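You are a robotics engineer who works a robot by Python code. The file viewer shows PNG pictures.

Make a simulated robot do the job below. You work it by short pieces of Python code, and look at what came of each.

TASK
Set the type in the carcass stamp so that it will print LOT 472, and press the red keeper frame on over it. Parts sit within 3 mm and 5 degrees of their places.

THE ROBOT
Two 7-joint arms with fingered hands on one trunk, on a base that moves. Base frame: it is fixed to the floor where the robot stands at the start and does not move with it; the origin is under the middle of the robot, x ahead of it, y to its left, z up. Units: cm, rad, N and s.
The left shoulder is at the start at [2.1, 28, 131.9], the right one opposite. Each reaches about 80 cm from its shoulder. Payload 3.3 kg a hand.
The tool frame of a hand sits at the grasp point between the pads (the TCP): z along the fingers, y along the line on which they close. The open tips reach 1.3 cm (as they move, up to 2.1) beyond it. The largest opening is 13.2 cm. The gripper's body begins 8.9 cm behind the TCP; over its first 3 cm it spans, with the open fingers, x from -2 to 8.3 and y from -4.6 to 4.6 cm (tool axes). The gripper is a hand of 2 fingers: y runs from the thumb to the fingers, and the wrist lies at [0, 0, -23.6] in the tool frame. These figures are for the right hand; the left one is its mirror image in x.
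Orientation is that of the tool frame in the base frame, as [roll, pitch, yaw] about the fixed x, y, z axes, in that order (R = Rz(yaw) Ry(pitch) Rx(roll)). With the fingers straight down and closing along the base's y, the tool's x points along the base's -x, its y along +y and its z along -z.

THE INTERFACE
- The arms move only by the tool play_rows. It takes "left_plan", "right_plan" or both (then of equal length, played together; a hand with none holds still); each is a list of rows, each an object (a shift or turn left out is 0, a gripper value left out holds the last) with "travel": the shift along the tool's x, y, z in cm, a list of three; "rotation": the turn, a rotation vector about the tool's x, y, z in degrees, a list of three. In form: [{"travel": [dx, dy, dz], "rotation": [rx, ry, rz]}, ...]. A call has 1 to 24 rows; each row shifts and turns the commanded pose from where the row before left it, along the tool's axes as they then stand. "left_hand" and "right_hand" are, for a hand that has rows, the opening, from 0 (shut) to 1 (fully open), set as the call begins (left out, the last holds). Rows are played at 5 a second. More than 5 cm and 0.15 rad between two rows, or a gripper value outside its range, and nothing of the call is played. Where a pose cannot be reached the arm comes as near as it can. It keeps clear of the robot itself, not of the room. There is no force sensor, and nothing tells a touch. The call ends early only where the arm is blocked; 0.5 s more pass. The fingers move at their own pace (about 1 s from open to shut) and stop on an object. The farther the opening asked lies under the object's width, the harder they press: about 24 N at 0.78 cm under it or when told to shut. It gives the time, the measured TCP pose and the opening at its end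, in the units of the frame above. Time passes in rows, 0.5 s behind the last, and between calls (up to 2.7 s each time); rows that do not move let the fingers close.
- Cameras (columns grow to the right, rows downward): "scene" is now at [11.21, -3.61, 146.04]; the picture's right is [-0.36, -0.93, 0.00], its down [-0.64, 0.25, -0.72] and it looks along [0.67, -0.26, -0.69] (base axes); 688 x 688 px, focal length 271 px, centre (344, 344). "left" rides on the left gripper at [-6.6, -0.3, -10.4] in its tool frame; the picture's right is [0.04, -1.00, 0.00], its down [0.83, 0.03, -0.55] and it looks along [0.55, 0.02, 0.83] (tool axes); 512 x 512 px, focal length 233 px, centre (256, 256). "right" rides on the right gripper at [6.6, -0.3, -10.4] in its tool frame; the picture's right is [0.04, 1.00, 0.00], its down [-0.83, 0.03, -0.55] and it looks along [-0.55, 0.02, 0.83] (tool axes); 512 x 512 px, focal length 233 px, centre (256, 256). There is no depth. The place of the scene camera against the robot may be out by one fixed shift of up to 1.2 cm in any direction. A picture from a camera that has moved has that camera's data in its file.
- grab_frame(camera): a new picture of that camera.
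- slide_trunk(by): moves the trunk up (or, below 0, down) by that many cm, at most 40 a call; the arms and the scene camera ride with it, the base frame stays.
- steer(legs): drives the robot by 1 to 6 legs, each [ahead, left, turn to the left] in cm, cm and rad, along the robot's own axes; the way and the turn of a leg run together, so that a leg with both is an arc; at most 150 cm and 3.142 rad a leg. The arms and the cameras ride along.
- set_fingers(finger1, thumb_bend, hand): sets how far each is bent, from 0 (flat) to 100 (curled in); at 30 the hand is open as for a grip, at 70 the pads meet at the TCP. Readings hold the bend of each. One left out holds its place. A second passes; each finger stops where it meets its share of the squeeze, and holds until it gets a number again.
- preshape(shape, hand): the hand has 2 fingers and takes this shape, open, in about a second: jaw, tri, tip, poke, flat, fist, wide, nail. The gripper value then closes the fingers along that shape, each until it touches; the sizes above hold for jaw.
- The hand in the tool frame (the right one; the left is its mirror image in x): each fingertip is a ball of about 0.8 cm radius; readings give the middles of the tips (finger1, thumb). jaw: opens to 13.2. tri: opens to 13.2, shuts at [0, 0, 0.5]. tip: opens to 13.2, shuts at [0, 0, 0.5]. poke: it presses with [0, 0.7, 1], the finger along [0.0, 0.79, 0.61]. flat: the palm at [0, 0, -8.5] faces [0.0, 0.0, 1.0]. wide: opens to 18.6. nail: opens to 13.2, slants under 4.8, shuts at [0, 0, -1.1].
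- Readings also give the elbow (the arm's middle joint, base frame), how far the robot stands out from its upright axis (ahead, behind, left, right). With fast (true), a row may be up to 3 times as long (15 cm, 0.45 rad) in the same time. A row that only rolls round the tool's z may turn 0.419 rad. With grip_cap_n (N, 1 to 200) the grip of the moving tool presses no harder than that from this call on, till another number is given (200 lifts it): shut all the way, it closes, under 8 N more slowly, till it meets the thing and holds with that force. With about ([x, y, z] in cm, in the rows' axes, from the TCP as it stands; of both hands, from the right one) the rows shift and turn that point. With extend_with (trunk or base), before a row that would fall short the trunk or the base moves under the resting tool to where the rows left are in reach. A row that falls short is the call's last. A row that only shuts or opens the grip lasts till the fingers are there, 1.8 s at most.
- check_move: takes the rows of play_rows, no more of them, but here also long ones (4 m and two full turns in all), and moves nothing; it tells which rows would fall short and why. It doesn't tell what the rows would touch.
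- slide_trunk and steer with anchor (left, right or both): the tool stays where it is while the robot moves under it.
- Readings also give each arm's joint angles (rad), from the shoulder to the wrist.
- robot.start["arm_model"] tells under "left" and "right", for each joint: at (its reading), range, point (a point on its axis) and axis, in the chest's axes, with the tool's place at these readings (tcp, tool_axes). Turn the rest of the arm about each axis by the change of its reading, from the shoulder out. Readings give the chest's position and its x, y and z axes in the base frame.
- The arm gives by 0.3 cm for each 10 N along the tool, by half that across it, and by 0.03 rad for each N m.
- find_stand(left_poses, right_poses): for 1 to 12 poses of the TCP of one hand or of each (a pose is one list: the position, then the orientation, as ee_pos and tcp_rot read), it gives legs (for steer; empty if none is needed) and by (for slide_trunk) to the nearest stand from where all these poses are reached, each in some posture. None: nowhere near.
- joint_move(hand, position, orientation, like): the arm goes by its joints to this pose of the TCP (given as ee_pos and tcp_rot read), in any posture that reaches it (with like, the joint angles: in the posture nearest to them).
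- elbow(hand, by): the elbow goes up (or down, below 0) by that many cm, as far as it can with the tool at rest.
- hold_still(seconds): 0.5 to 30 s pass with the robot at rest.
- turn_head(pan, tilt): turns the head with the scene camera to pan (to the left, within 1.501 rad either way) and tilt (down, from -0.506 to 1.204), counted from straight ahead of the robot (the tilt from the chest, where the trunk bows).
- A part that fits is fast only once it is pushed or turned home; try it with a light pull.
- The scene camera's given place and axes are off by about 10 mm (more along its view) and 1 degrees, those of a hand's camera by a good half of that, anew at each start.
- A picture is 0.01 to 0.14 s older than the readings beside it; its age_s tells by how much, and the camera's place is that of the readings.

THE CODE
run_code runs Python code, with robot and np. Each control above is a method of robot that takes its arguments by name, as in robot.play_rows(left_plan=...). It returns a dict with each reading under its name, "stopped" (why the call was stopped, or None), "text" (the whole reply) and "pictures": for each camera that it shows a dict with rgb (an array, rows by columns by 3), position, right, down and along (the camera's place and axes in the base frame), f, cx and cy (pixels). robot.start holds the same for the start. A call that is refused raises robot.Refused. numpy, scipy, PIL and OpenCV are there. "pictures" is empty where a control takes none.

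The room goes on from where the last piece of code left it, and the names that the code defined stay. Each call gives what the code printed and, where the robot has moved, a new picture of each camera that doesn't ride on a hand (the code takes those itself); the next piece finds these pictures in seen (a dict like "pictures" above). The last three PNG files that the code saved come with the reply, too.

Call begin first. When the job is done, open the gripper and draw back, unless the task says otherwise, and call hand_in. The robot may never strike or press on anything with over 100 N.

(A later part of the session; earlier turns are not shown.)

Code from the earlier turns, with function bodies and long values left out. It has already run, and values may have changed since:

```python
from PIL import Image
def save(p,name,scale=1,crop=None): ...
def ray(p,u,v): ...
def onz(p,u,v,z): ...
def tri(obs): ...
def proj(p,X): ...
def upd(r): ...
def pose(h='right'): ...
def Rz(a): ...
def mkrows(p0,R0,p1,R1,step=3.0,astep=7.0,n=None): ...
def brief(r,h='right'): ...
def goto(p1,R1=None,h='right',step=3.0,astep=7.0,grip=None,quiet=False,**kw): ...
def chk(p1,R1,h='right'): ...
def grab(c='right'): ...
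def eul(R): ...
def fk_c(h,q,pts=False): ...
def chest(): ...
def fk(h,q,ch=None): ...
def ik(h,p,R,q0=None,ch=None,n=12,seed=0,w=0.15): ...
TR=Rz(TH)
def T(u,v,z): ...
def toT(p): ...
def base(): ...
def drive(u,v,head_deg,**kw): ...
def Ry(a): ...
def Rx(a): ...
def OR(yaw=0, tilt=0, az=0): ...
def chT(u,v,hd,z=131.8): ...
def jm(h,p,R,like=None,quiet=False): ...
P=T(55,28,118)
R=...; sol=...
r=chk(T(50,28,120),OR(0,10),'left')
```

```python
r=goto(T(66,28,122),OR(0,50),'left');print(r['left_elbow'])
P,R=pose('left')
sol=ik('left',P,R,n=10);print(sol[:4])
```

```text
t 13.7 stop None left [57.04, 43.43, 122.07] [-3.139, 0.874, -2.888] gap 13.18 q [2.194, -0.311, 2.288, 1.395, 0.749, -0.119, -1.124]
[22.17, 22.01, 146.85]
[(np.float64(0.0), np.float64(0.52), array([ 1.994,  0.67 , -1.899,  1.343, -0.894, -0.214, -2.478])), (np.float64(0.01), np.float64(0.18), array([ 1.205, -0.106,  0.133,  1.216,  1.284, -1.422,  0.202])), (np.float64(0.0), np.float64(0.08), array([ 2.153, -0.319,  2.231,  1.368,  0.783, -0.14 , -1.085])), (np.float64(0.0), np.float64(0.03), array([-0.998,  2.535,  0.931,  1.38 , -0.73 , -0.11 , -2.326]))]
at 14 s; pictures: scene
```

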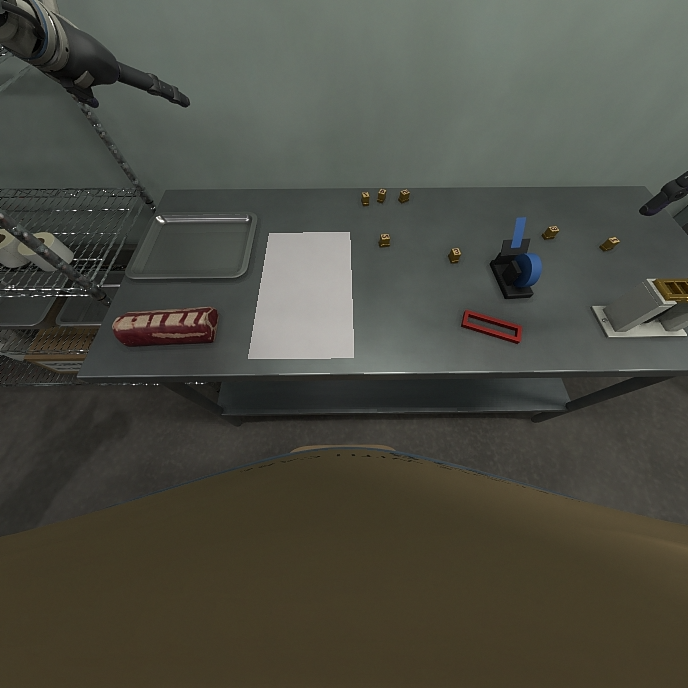

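```python
r=goto(T(76,26,126),OR(0,72),'left');print(r['left_elbow'])
P=T(75,26,126)
for yaw in (180,0):
    R=OR(yaw,72);sol=[s for s in ik('left',P,R,n=10) if s[0]<0.3];print(sol[:4])
    done=False
    for s in sol:
        if s[2][2]<1.0 and s[2][0]>0:
            r=jm('left',P,R,s[2])
            if r: done=True;break
    if done:break
```

```text
t 15.1 stop None left [66.97, 43.89, 126.17] [3.139, 1.254, -2.897] gap 13.18 q [2.025, -0.276, 2.374, 1.117, 0.368, -0.354, -0.96]
[24.34, 23.46, 142.12]
[(np.float64(0.0), np.float64(0.97), array([ 1.537,  0.601, -1.309,  1.124, -0.491, -0.548,  0.038])), (np.float64(0.0), np.float64(0.92), array([ 1.3  ,  0.52 , -0.809,  1.122, -0.499, -0.693, -0.363])), (np.float64(0.0), np.float64(0.81), array([ 1.17 ,  0.41 , -0.494,  1.132, -0.449, -0.795, -0.679])), (np.float64(0.0), np.float64(0.58), array([ 1.056,  0.18 , -0.089,  1.157, -0.257, -0.918, -1.238]))]
t 20.8 stop None left [66.32, 43.81, 125.95] [-3.142, -1.258, 0.254] gap 13.18 q [1.508, 0.602, -1.23, 1.152, -0.511, -0.592, -0.003]
at 21 s; pictures: scene
```

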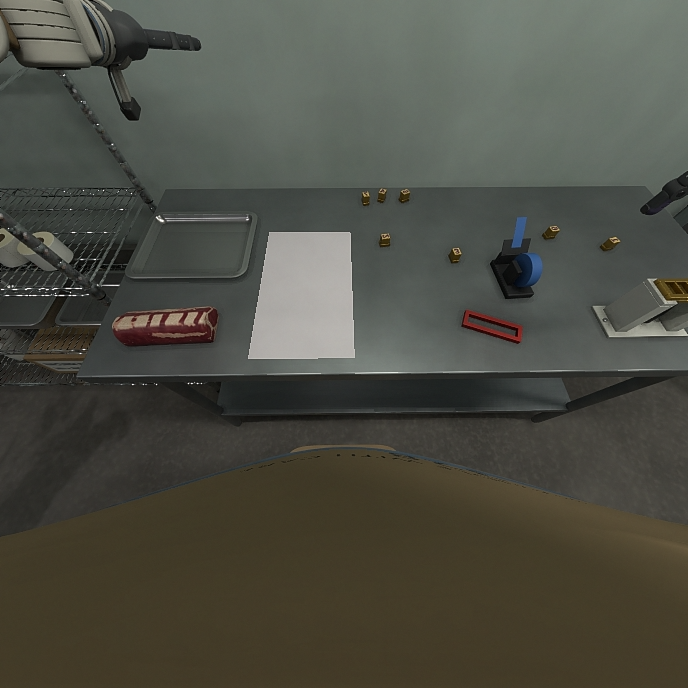

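```python
r=goto(T(46,22,117),OR(180,35),'left');print(r['left_elbow'],r['stands out'])
r=drive(8,0,0)
print(toT(pose()[0]))
chk(T(76,-24,108),OR(180,45))
chk(T(76,-24,108),OR(0,30))
```

```text
t 23.5 stop None left [38.93, 32.96, 117.23] [-3.139, -0.617, 0.246] gap 13.18 q [2.082, 0.789, -1.709, 2.194, -1.442, -0.19, 1.398]
[11.77, 45.88, 142.14] [46.9, 28.7, 53.0, 53.1]
stop None base [7.942 0.253 0.   ] -0.018759342216338126
[ 44.451 -43.129 122.95 ]
every row is in reach
right fingertips at the last pose, as now bent (base frame): [[81.8, -11.5, 107.9], [78.1, 2.8, 107.9]]
every row is in reach
right fingertips at the last pose, as now bent (base frame): [[78.0, 2.8, 107.8], [81.7, -11.6, 107.8]]
at 25 s; pictures: scene
```

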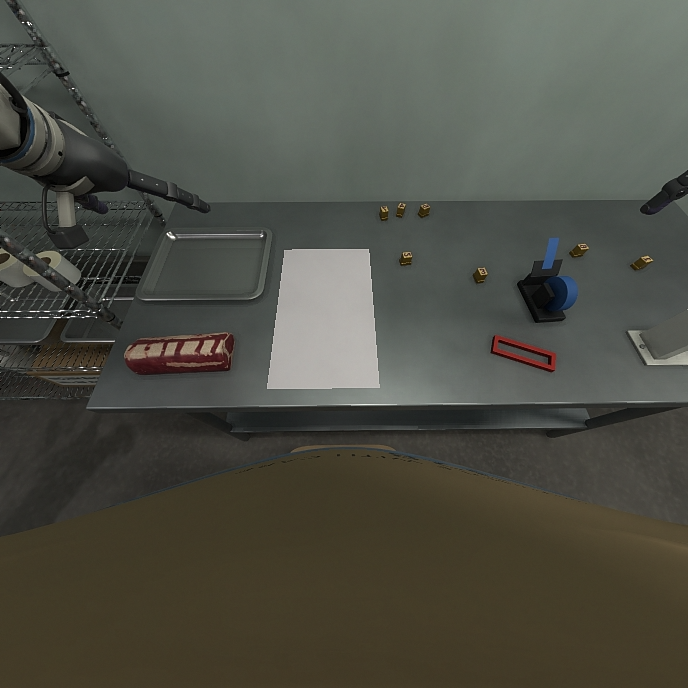

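```python
r=goto(T(58,-26,116),OR(0,5))
r=goto(T(66,-26,101),OR(0,10))
pa=grab();save(pa,'a.png',2)
```

```text
t 27.9 stop None right [62.73, -10.83, 116.15] [-3.138, 0.089, -2.886] gap 13.18 q [2.199, 0.251, -2.3, 1.19, -1.223, 0.684, 0.862]
t 30.3 stop None right [70.37, -8.82, 101.04] [3.139, 0.175, -2.895] gap 13.18 q [1.703, 0.091, -2.283, 0.621, -1.058, 0.529, 0.693]
at 30 s; pictures: scene, a.png
```

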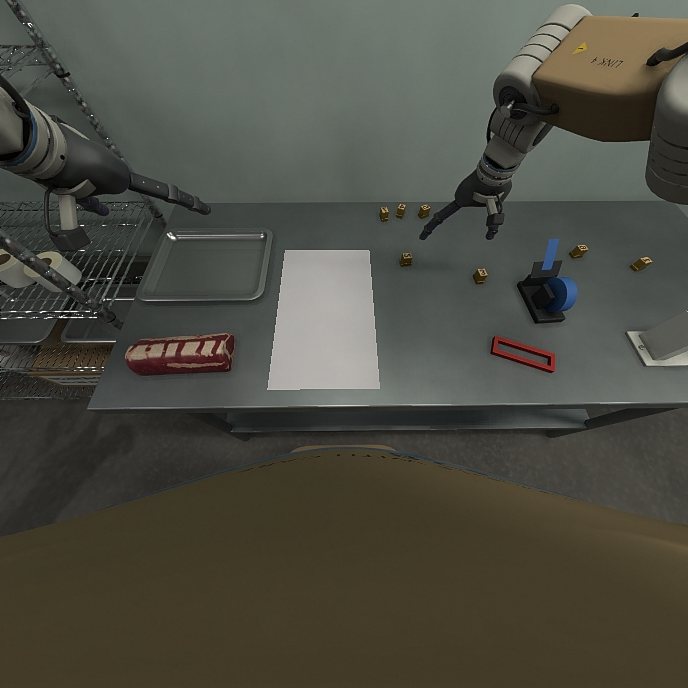

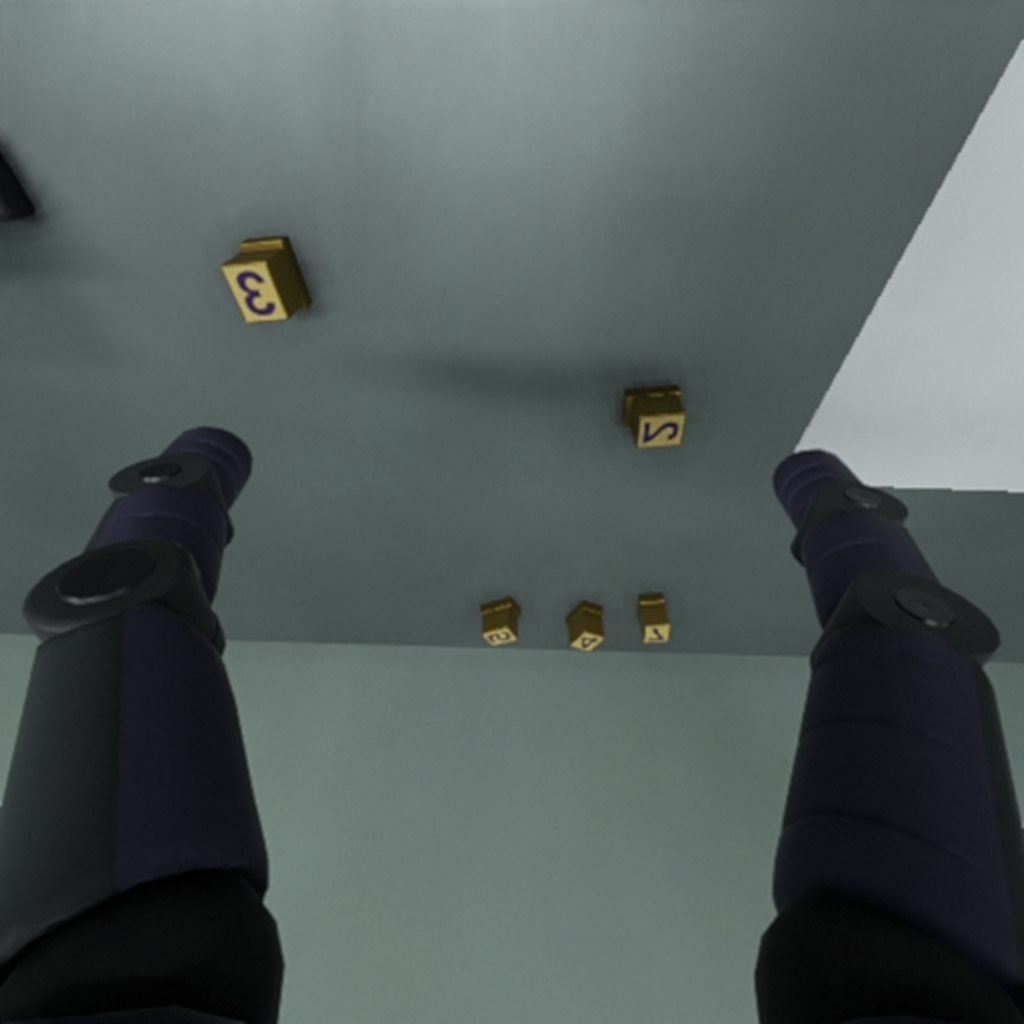

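```python
import cv2
def ortho(p,u,v,z,w=6,h=None,res=60,ang=0,interp=cv2.INTER_CUBIC):
    # view from above in the table frame: up = +u (turned by ang), right = -v
    h=h or w;W=int(w*res);H=int(h*res)
    jj,ii=np.meshgrid(np.arange(W),np.arange(H))
    a=(H/2-ii)/res;b=(W/2-jj)/res
    c,s=np.cos(np.radians(ang)),np.sin(np.radians(ang))
    X=np.stack([u+a*c-b*s,v+a*s+b*c,np.full(a.shape,z)],-1)@TR.T-np.array(p['position'])
    zz=X@np.array(p['along'])
    mx=p['cx']+p['f']*(X@np.array(p['right']))/zz-0.5;my=p['cy']+p['f']*(X@np.array(p['down']))/zz-0.5
    return cv2.remap(np.asarray(p['rgb']).astype(np.uint8),mx.astype(np.float32),my.astype(np.float32),interp)
def show(ims,name,cols=None):
    cols=cols or len(ims)
    rows=[]
    for i in range(0,len(ims),cols):
        r=list(ims[i:i+cols])
        while len(r)<cols: r.append(np.zeros_like(ims[0]))
        rows.append(np.hstack(r))
    Image.fromarray(np.vstack(rows)).save(name)
r=goto(T(74,-20,104),OR(0,25))
pb=grab();save(pb,'a.png',2)
r=goto(T(80,-20,112),OR(0,50))
r=goto(T(80,-20,112),OR(180-1e-3,50),astep=8) if False else r
pc=grab();save(pc,'b.png',2)
```

```text
t 32.1 stop None right [76.47, -0.75, 103.94] [-3.14, 0.442, -2.89] gap 13.18 q [1.66, -0.133, -2.538, 0.375, -0.761, 0.597, 0.956]
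t 34.0 stop None right [82.66, 0.23, 112.09] [3.14, 0.87, -2.895] gap 13.18 q [1.766, 0.133, -2.107, 0.822, -0.682, -0.141, 0.82]
at 34 s; pictures: scene, a.png, b.png
```

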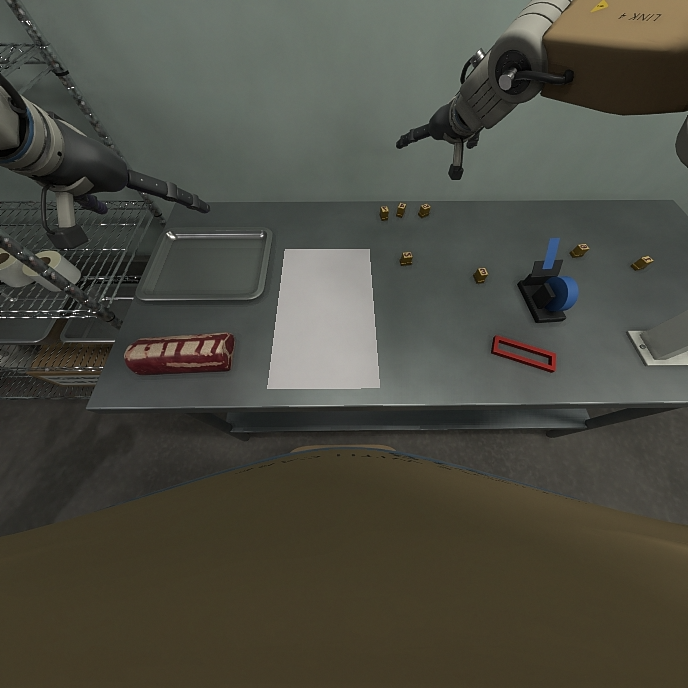

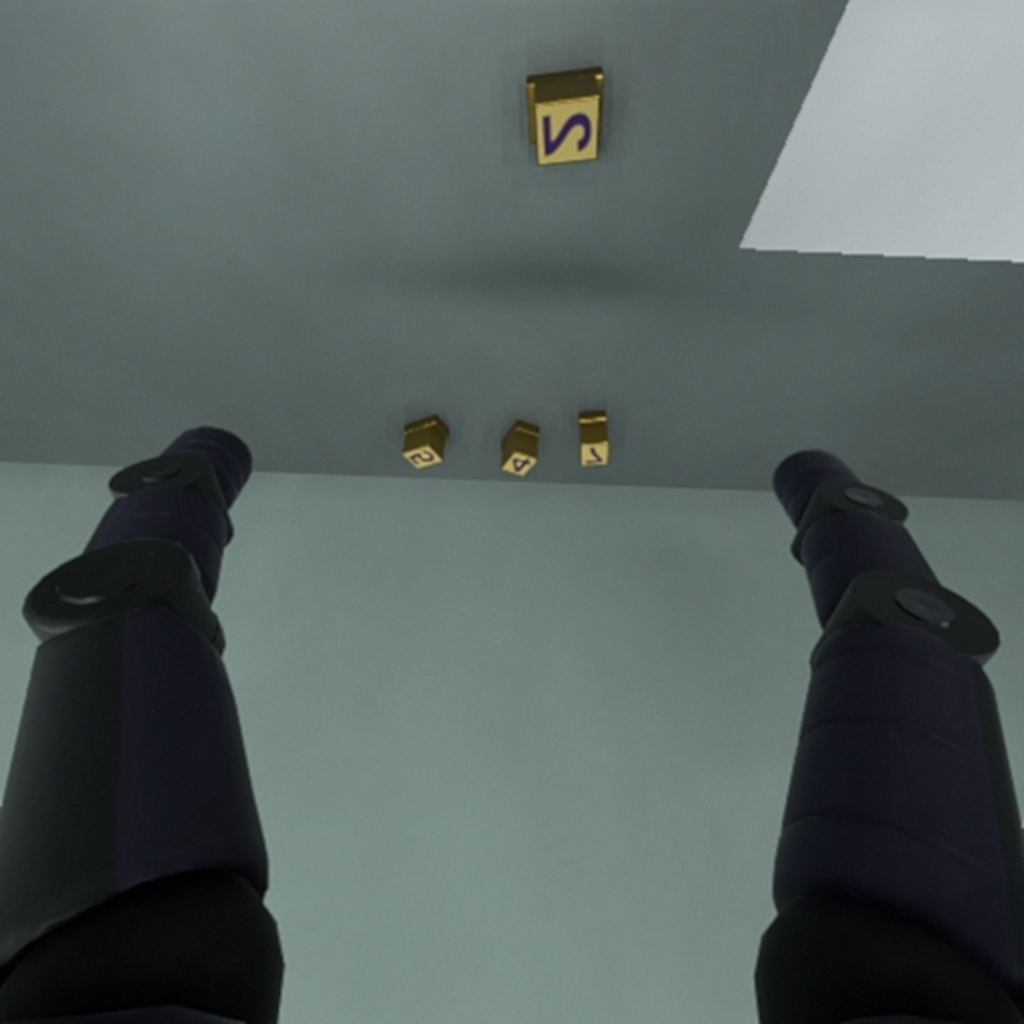

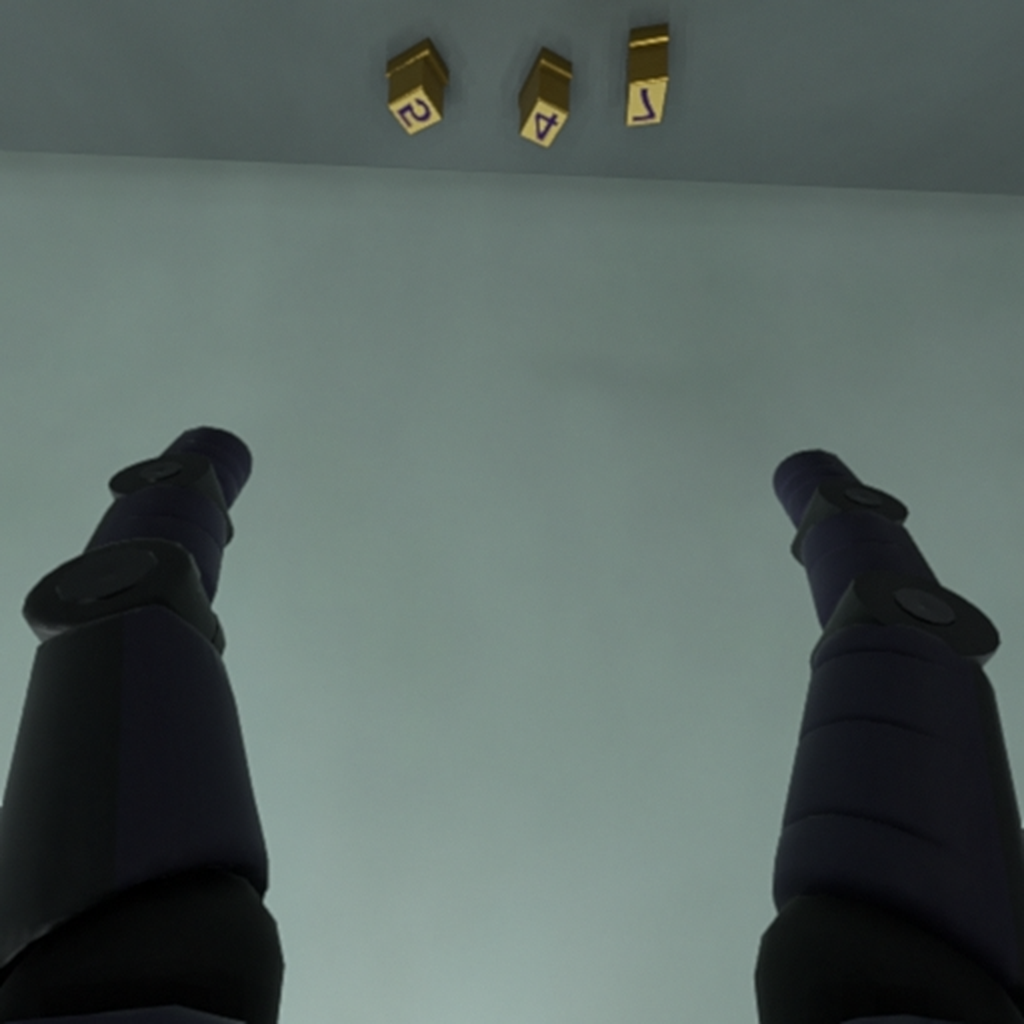

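```python
TY={}
for n,obs in dict(t7=[(pa,328,316.5),(pb,297.5,227),(pc,323,51)],t4=[(pa,294,321),(pb,259.5,232),(pc,271.5,61.5)],t5=[(pa,250,318),(pb,211.5,228),(pc,208,55.5)],t2=[(pa,330,215),(pb,283.5,65)]).items():
    X,e=tri(obs);TY[n]=toT(X);print(n,toT(X),e)
print('wall',toT(onz(pc,256,87,87)),toT(onz(pb,256,240,87)))
ims=[ortho(pc,*TY[k],w=5) for k in ['t7','t4','t5']]+[ortho(pb,*TY['t2'],w=5)]
show(ims,'a.png')
save(pc,'b.png',6,(180,0,350,85))
save(pb,'c.png',10,(250,20,320,95))
```

```text
t7 [ 88.287 -14.048  90.724] [0.15, 0.13, 0.07]
t4 [ 89.498 -19.085  90.888] [0.16, 0.1, 0.1]
t5 [ 89.829 -25.825  90.263] [0.26, 0.09, 0.2]
t2 [ 70.874 -18.158  89.736] [0.0, 0.0]
wall [ 96.832 -20.602  87.   ] [ 97.016 -19.282  87.   ]
at 34 s; pictures: a.png, b.png, c.png
```

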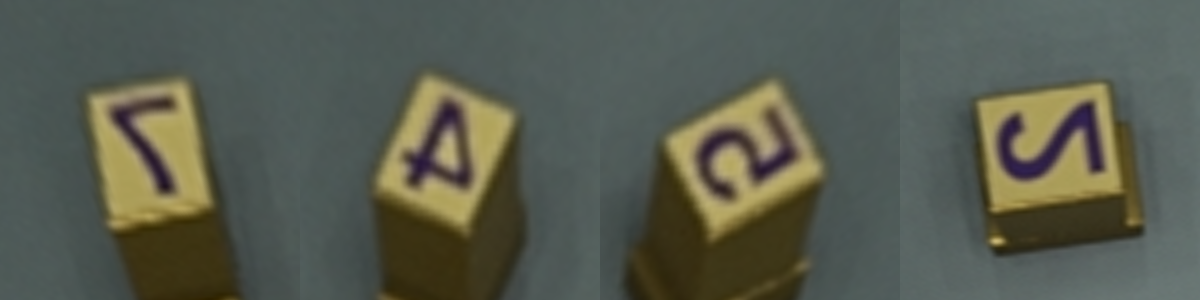

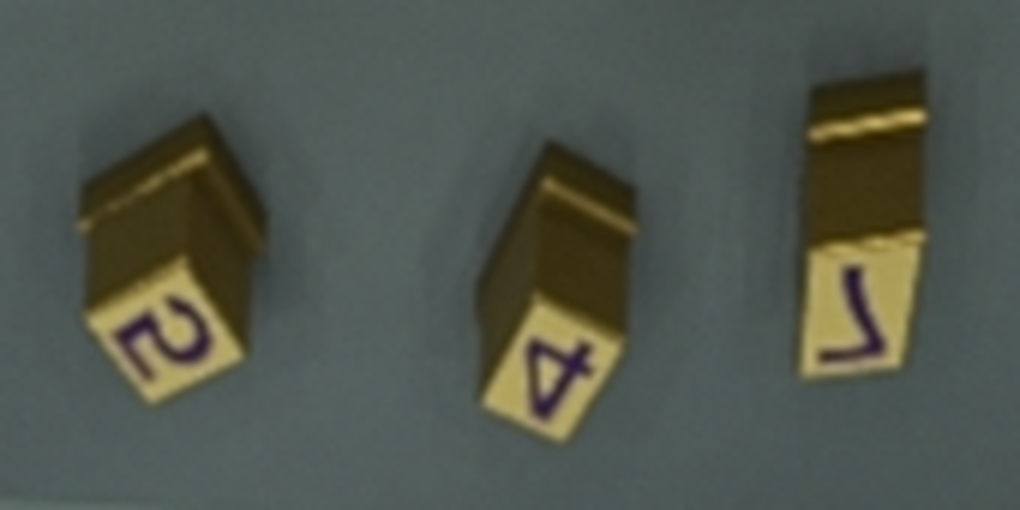

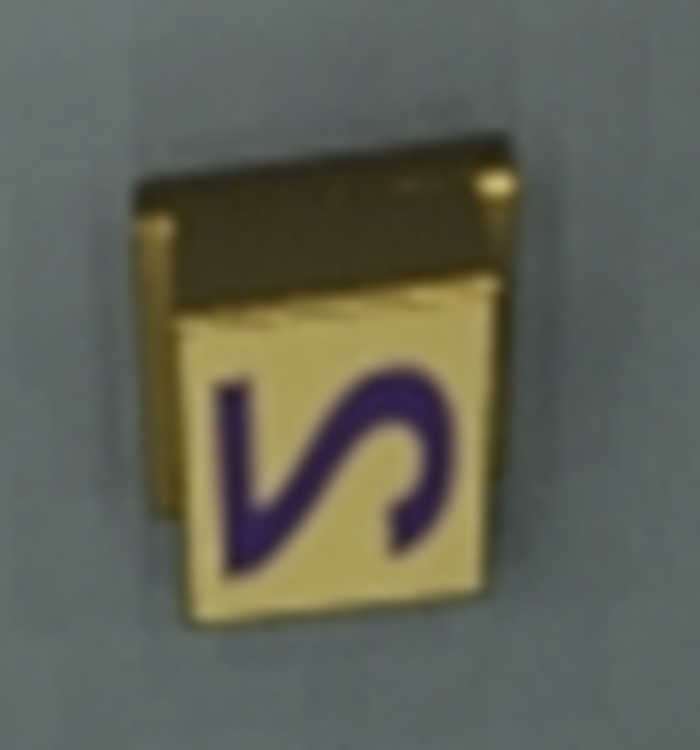

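```python
r=goto(T(58,-28,116),OR(0,5))
r=drive(6,-45,0)
print(toT(pose()[0]))
r=goto(T(62,-73,112),OR(0,5))
pd=grab();save(pd,'a.png',2)
r=goto(T(45,-73,114),OR(0,0))
pe=grab();save(pe,'b.png',2)
```

```text
t 36.7 stop None right [62.99, -12.75, 115.9] [3.138, 0.087, -2.882] gap 13.18 q [2.159, 0.314, -2.218, 1.162, -1.316, 0.62, 0.766]
stop None base [  6.171 -44.926   0.   ] -0.36253401929483076
[ 55.908 -72.533 115.98 ]
t 40.7 stop None right [77.86, -55.41, 112.23] [3.137, 0.084, -2.883] gap 13.18 q [1.953, 0.052, -2.545, 0.621, -1.176, 0.937, 0.607]
t 42.6 stop None right [61.62, -59.28, 113.87] [-3.14, 0.006, -2.896] gap 13.18 q [2.255, 0.585, -2.1, 1.812, -1.316, 0.497, 1.145]
at 43 s; pictures: scene, a.png, b.png
```

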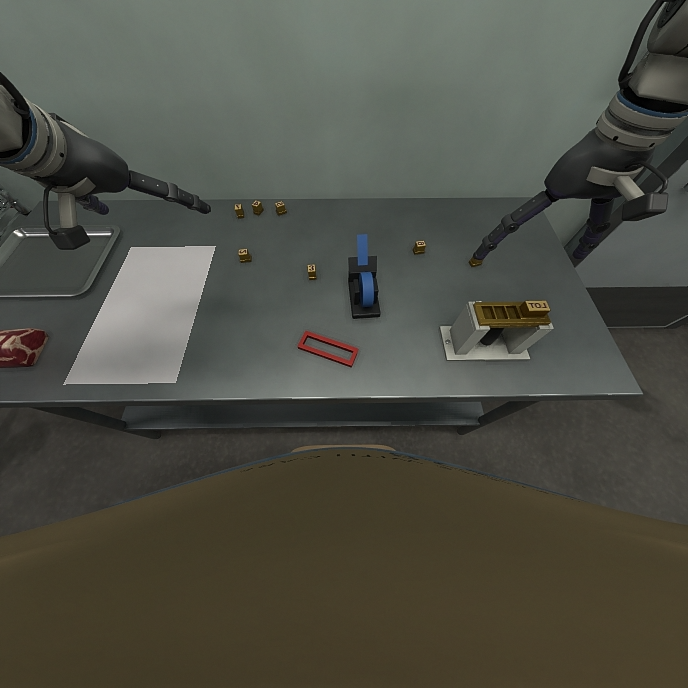

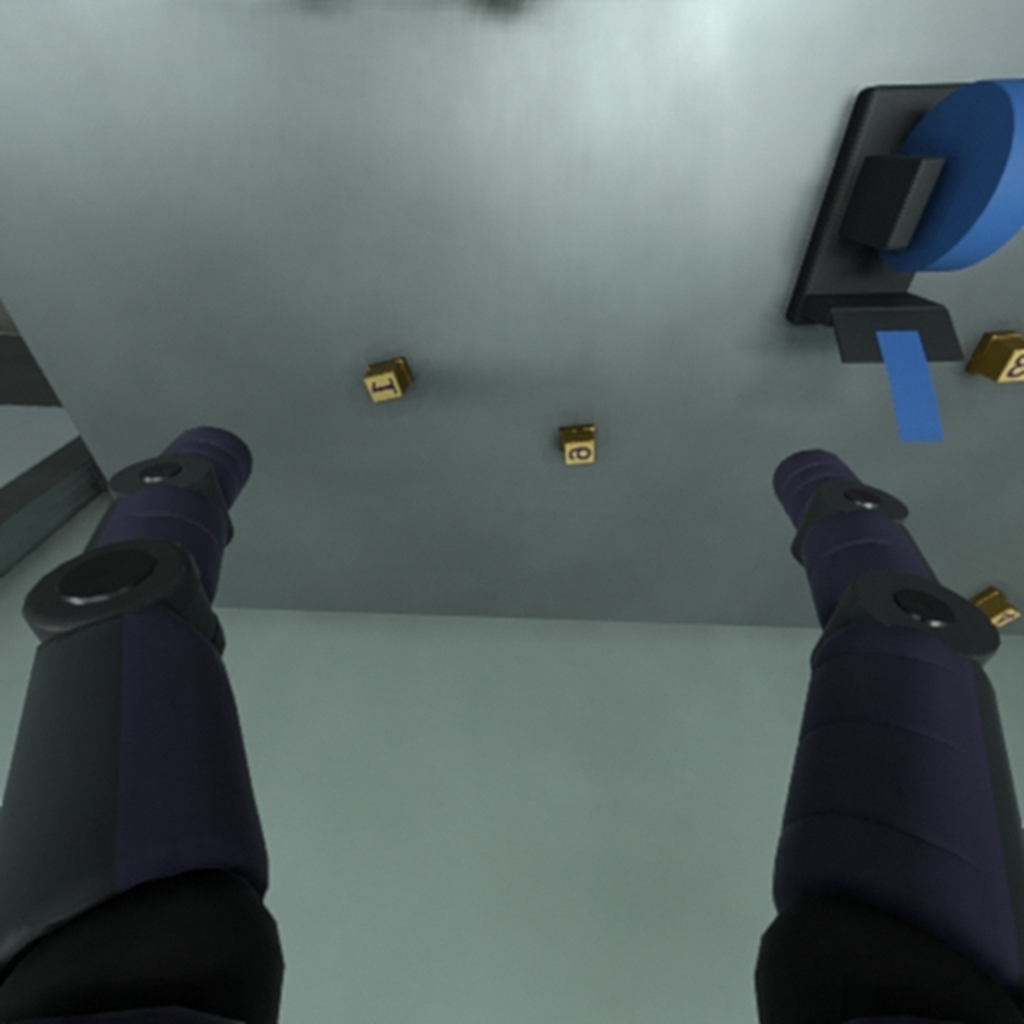

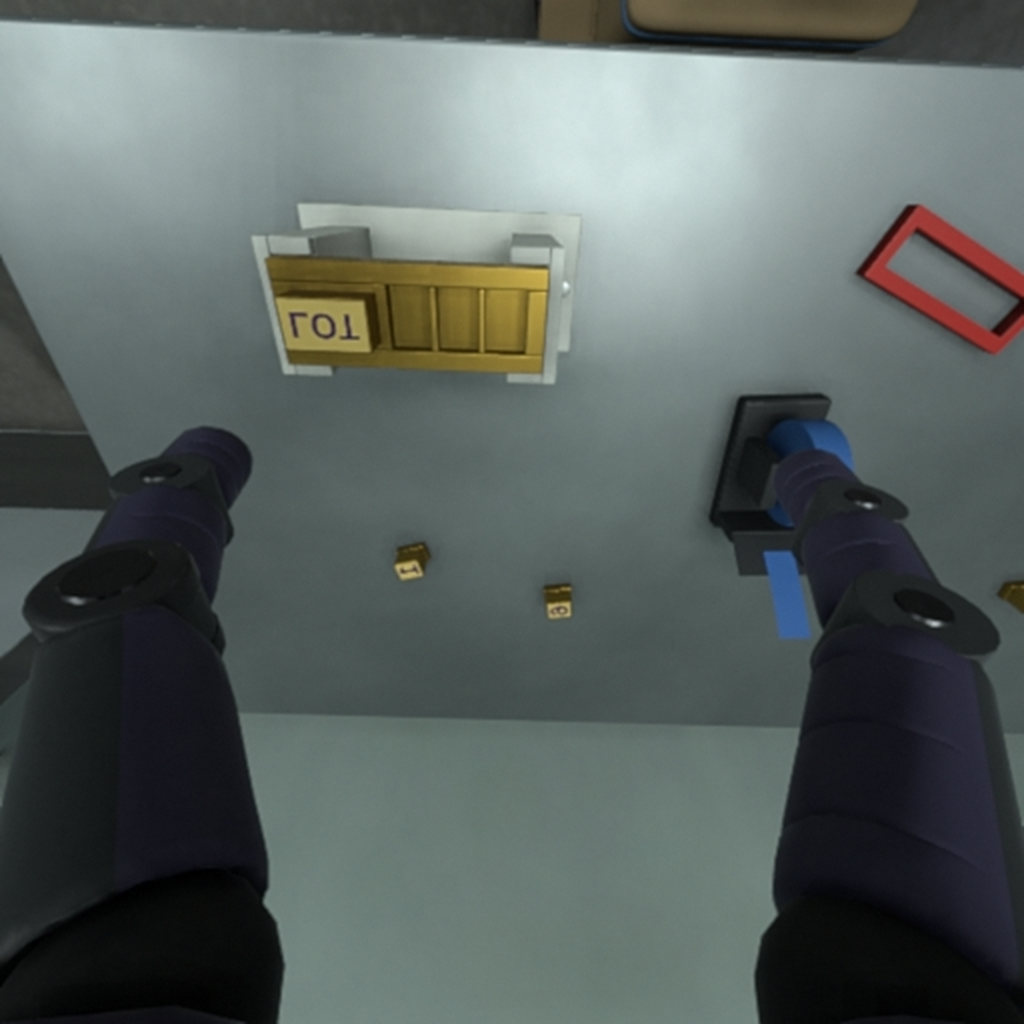

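```python
def grabp(c='right'):
    r=robot.grab_frame(camera=c);p=dict(r['pictures'][c])
    if c!='scene': p['tcp'],p['R']=pose(c)
    return p
V=[]
V.append(grabp())
r=goto(T(51,-77,114),OR(0,0));V.append(grabp());save(V[-1],'a.png',2)
```

```text
t 43.8 stop None right [68.45, -61.82, 113.98] [3.139, 0.0, -2.893] gap 13.18 q [2.213, 0.485, -2.264, 1.408, -1.304, 0.604, 0.81]
at 44 s; pictures: scene, a.png
```

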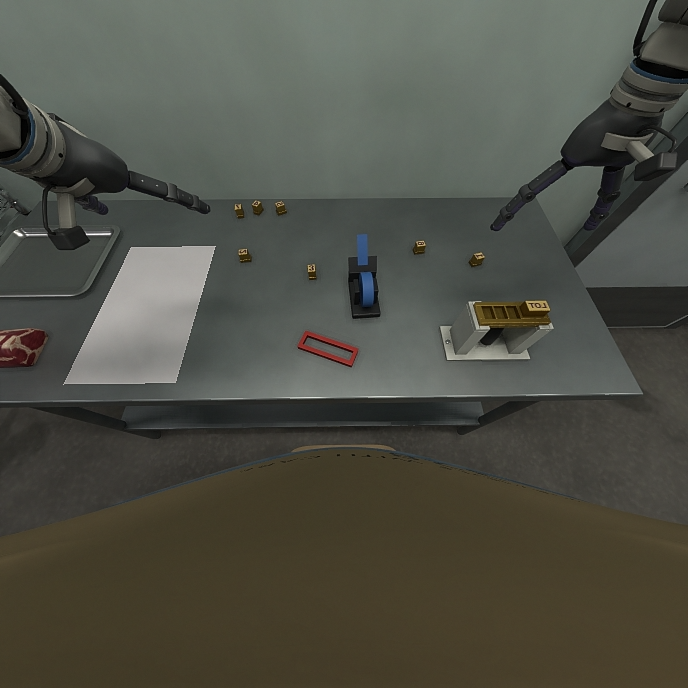

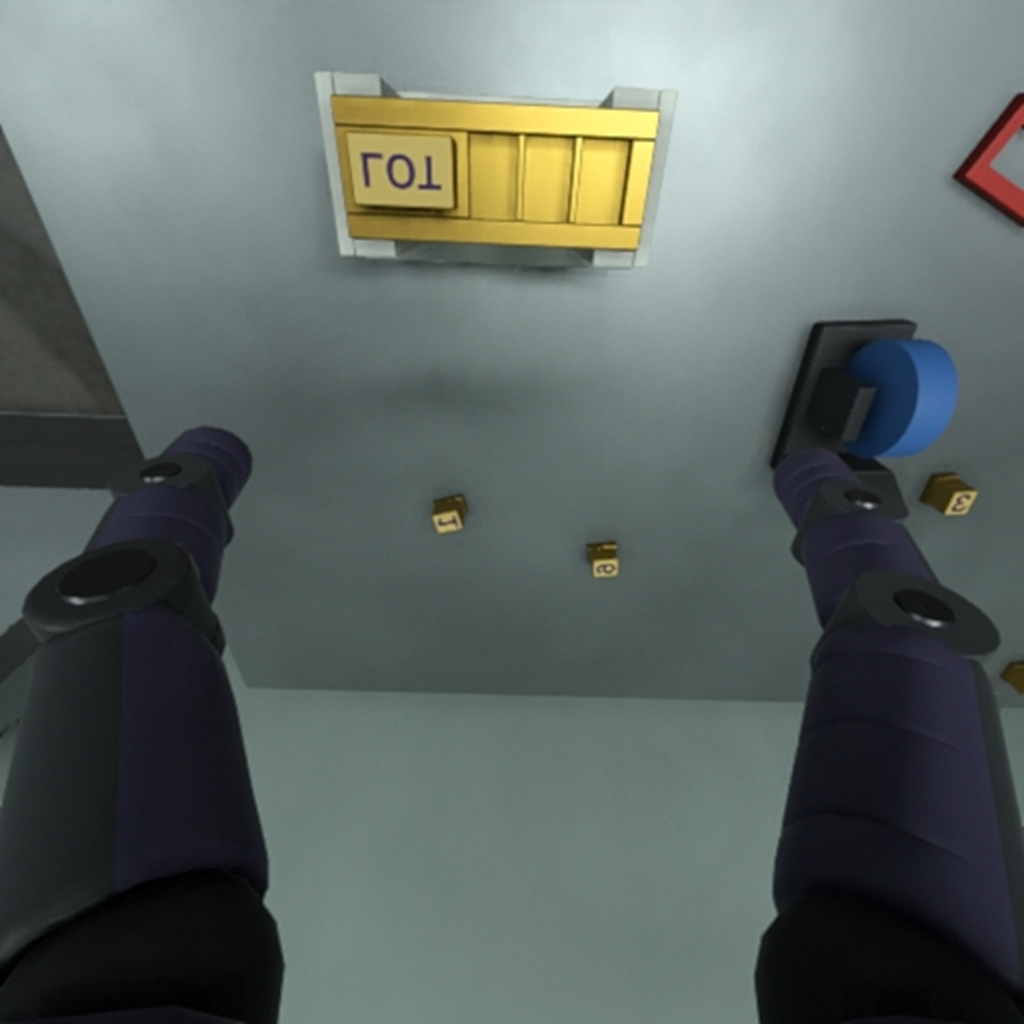

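```python
for n,a,b in [('O',(161.5,163),(200.5,85.5)),('c1',(133.5,128.5),(165.5,48)),('c2',(274,134),(329.5,56)),('c3',(271,186.5),(319,125))]:
    X,e=tri([(V[0],*a),(V[1],*b)]);print(n,toT(X),e)
```

```text
O [ 43.465 -81.52  101.781] [0.02, 0.02]
c1 [ 41.01  -84.617  99.142] [0.06, 0.06]
c2 [ 41.002 -71.213  99.372] [0.0, 0.0]
c3 [ 45.965 -71.165  99.506] [0.02, 0.02]
at 44 s; pictures: none, as the robot has not moved
```

```python
for P,yaw in [((44,-77,107),0),((44,-77,107),-45),((43.5,-77,107),-90),((43.5,-73,110),-90),((44,-77,108),-140),((44,-77,108),-178),((44,-77,108),-90),((44,-77,108),0),((44,-77,107),50),((43.5,-77,107),90)]:
    r=goto(T(*P),OR(yaw,0))
    robot.hold_still(seconds=0.5) and None
    upd(robot.hold_still(seconds=0.5))
    V.append(grabp())
show([np.asarray(v['rgb']) for v in V[2:8]],'a.png',3)
show([np.asarray(v['rgb']) for v in V[8:]],'b.png',2)
save(V[4],'c.png',2)
```

```text
t 45.7 stop None right [61.77, -63.81, 107.0] [-3.141, 0.003, -2.885] gap 13.18 q [2.157, 0.714, -2.22, 1.88, -1.206, 0.33, 1.079]
t 48.5 stop None right [61.93, -63.67, 107.18] [-3.14, -0.002, 2.603] gap 13.18 q [2.11, 0.728, -2.143, 1.859, -1.269, 0.319, 1.85]
t 51.4 stop None right [61.15, -63.87, 106.8] [-3.136, 0.0, 1.82] gap 13.18 q [2.1, 0.745, -2.129, 1.892, -1.276, 0.3, 2.655]
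t 53.3 stop None right [60.31, -59.97, 110.29] [3.137, 0.001, 1.821] gap 13.18 q [2.14, 0.648, -2.042, 1.908, -1.318, 0.372, 2.768]
t 55.5 stop None right [61.01, -61.31, 109.31] [-3.14, -0.001, 1.482] gap 13.18 q [2.014, 0.712, -1.89, 1.855, -1.454, 0.305, 3.016]
t 56.7 stop None right [61.02, -61.3, 109.29] [-3.14, -0.001, 1.484] gap 13.18 q [2.014, 0.71, -1.892, 1.855, -1.452, 0.307, 3.016]
t 58.8 stop None right [61.91, -63.73, 107.93] [-3.141, 0.001, 1.819] gap 13.18 q [2.135, 0.728, -2.149, 1.869, -1.272, 0.332, 2.642]
t 62.7 stop None right [61.57, -63.5, 108.02] [-3.138, -0.001, -2.885] gap 13.18 q [2.192, 0.698, -2.234, 1.89, -1.201, 0.358, 1.096]
t 65.8 stop None right [61.81, -63.8, 107.03] [-3.141, -0.001, -2.019] gap 13.18 q [2.176, 0.698, -2.255, 1.883, -1.176, 0.34, 0.222]
t 68.3 stop None right [61.31, -63.98, 107.08] [3.136, -0.003, -1.316] gap 13.18 q [2.182, 0.705, -2.251, 1.899, -1.183, 0.344, -0.475]
at 69 s; pictures: scene, a.png, b.png, c.png
```

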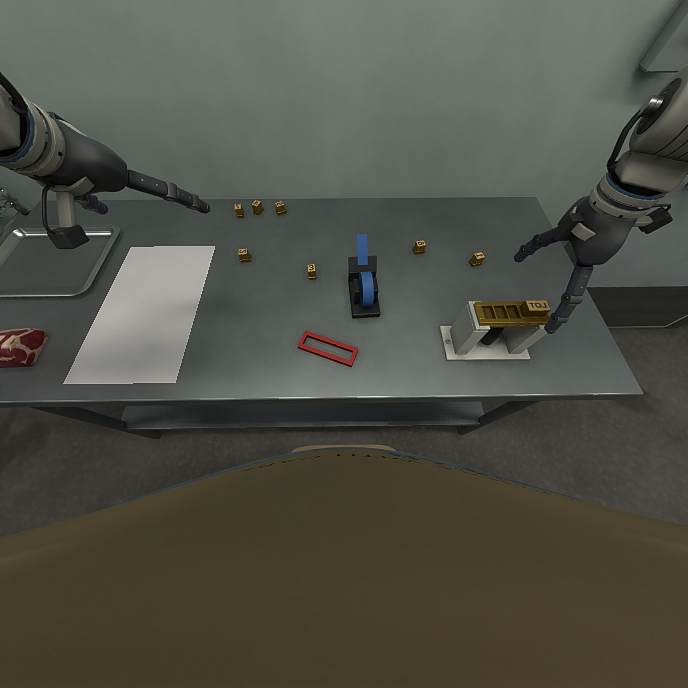

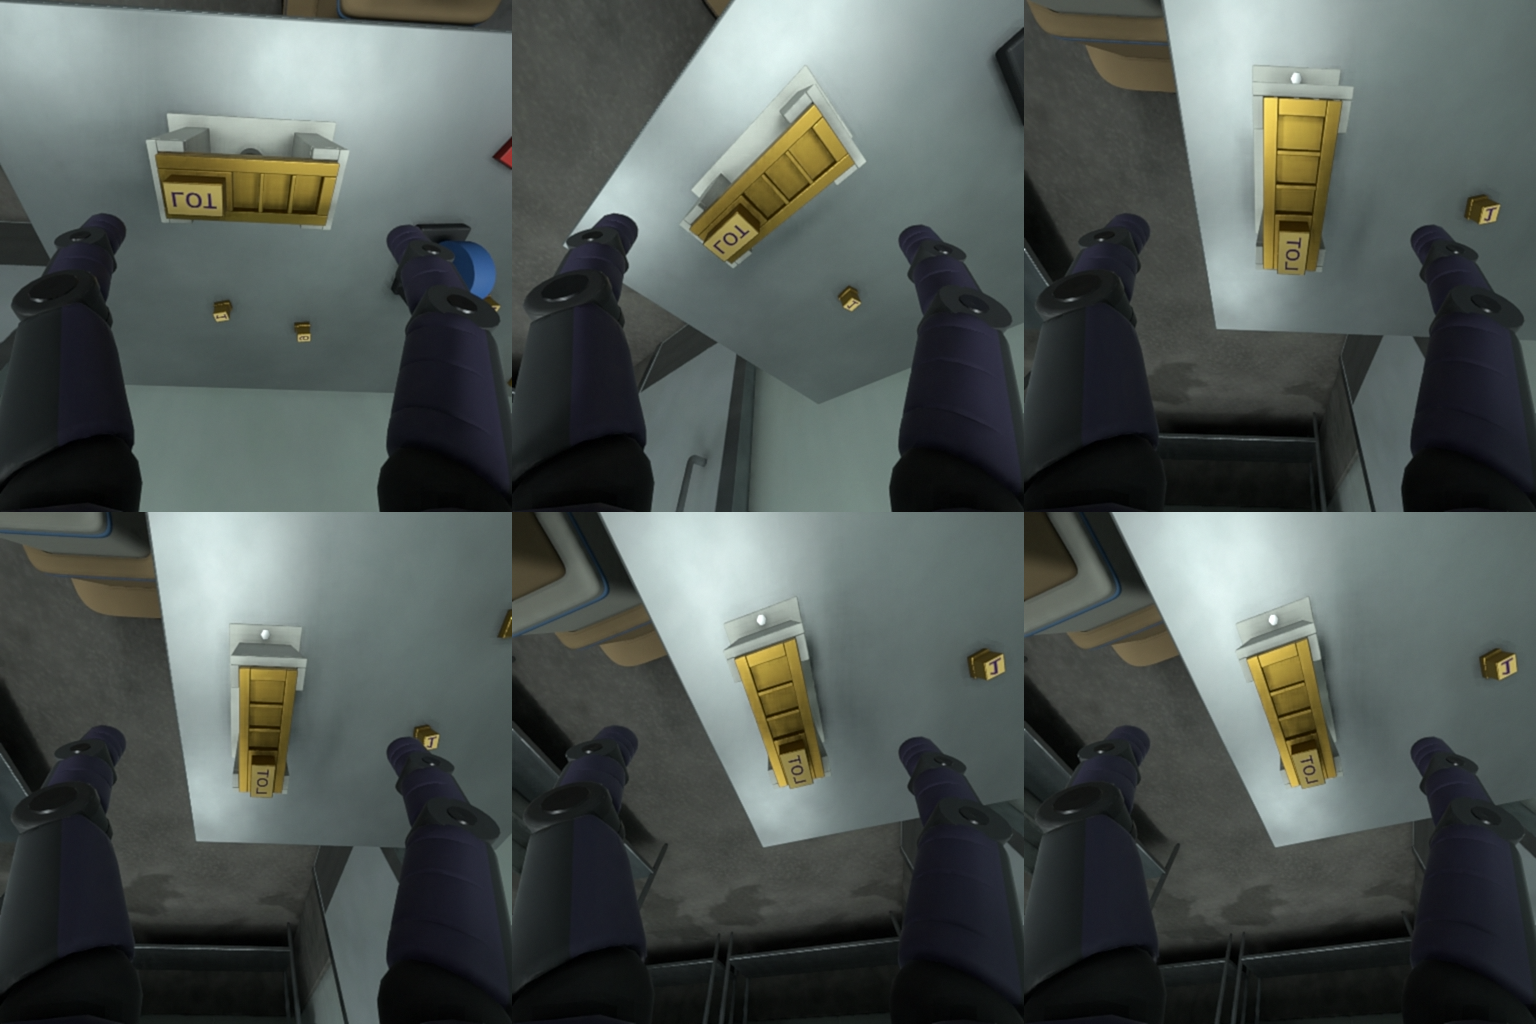

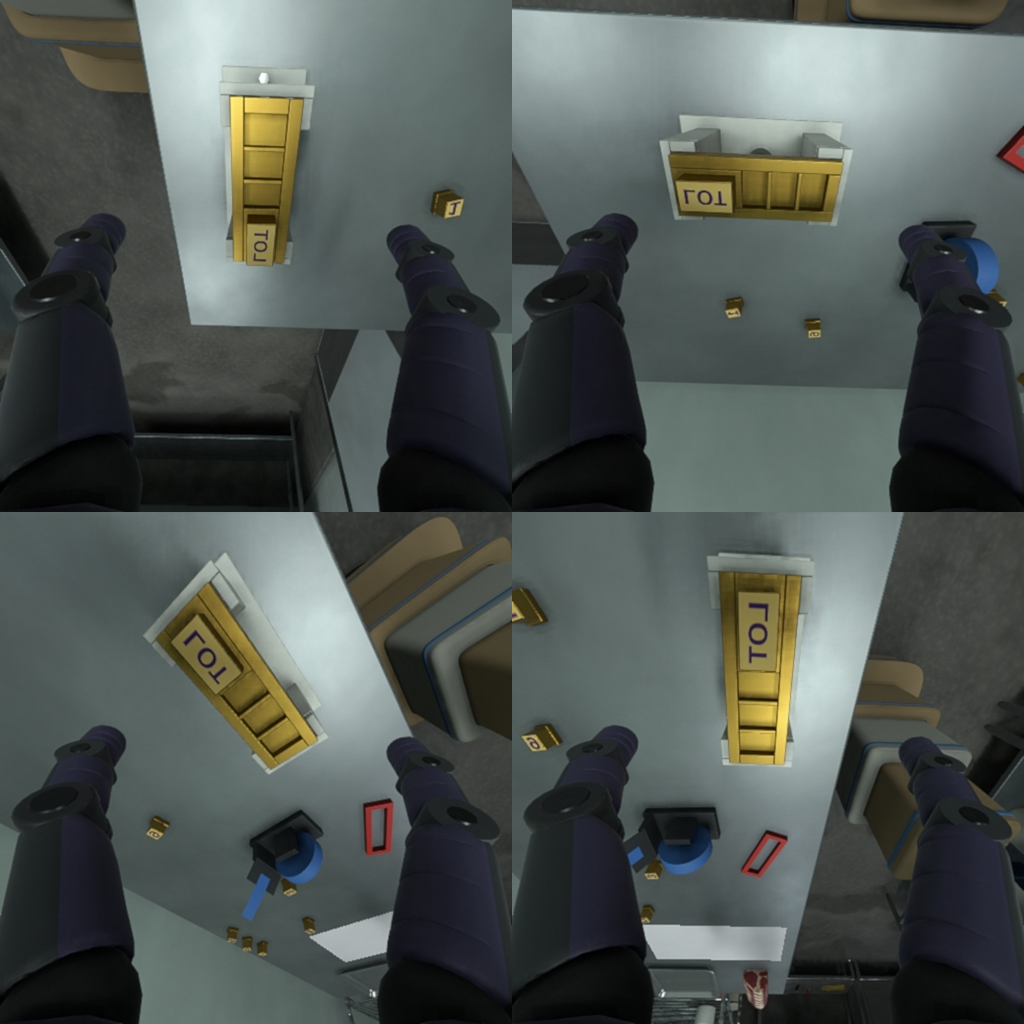

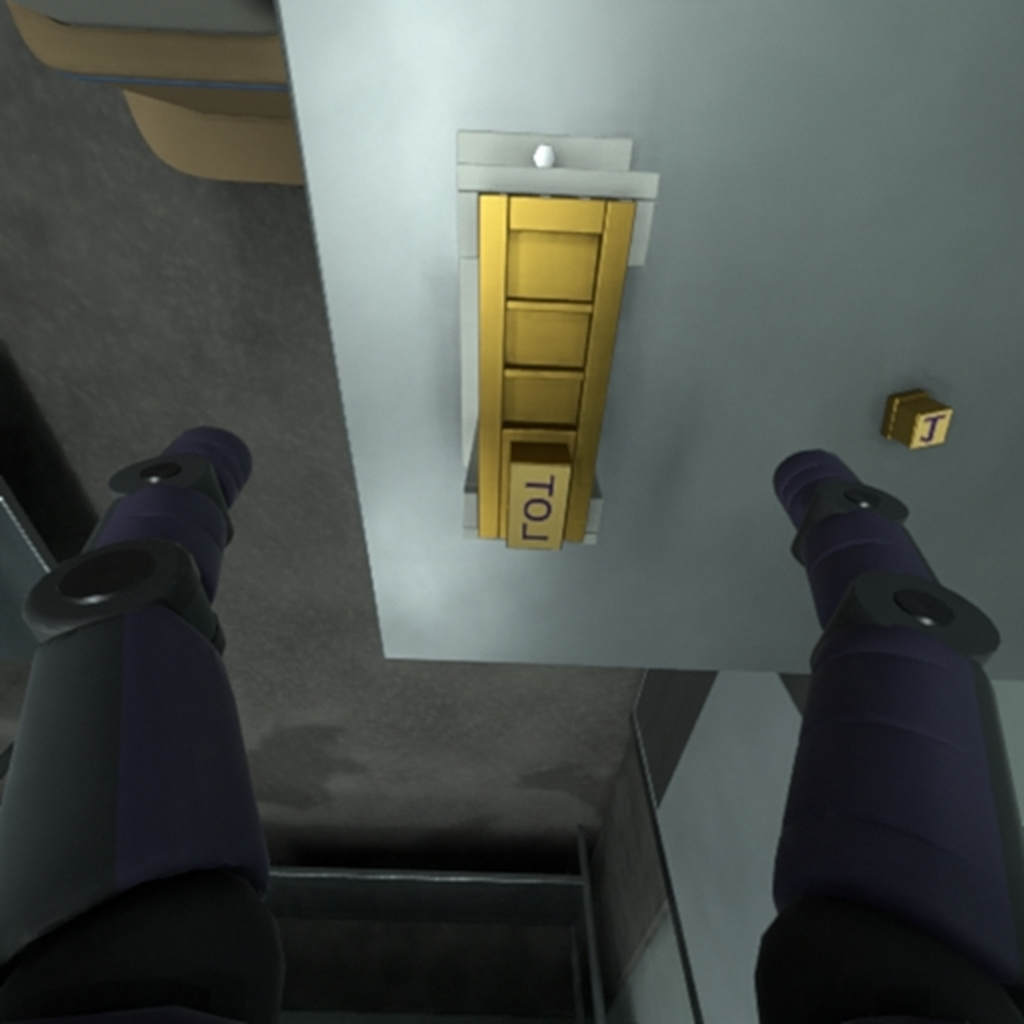

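```python
def mark(im,pts,u,v,res,col=(255,0,0),ang=0):
    im=im.copy();H,W=im.shape[:2]
    c,s=np.cos(np.radians(ang)),np.sin(np.radians(ang))
    for a,b in pts:
        da,db=a-u,b-v
        cv2.drawMarker(im,(int(round(W/2-(-da*s+db*c)*res)),int(round(H/2-(da*c+db*s)*res))),col,cv2.MARKER_CROSS,12,1)
    return im
ims=[mark(ortho(v,43.5,-77.9,99.3,w=16,h=7,res=45),[(41,-84.6),(41,-71.2),(46,-71.2),(46,-84.6)],43.5,-77.9,45) for v in [V[i] for i in (0,1,2,3,4,5,6,9,10,11)]]
show(ims,'a.png',2)
for v in V[:3]: 
    print(v['R'].T@(v['position']-v['tcp']), v['R'].T@v['right'],v['R'].T@v['along'])
```

```text
[  6.559  -0.316 -10.439] [ 0.041  0.999 -0.001] [-0.552  0.024  0.833]
[  6.639  -0.279 -10.461] [0.04  0.999 0.001] [-0.554  0.022  0.832]
[  6.493  -0.248 -10.569] [ 0.041  0.999 -0.   ] [-0.549  0.023  0.835]
at 69 s; pictures: a.png
```

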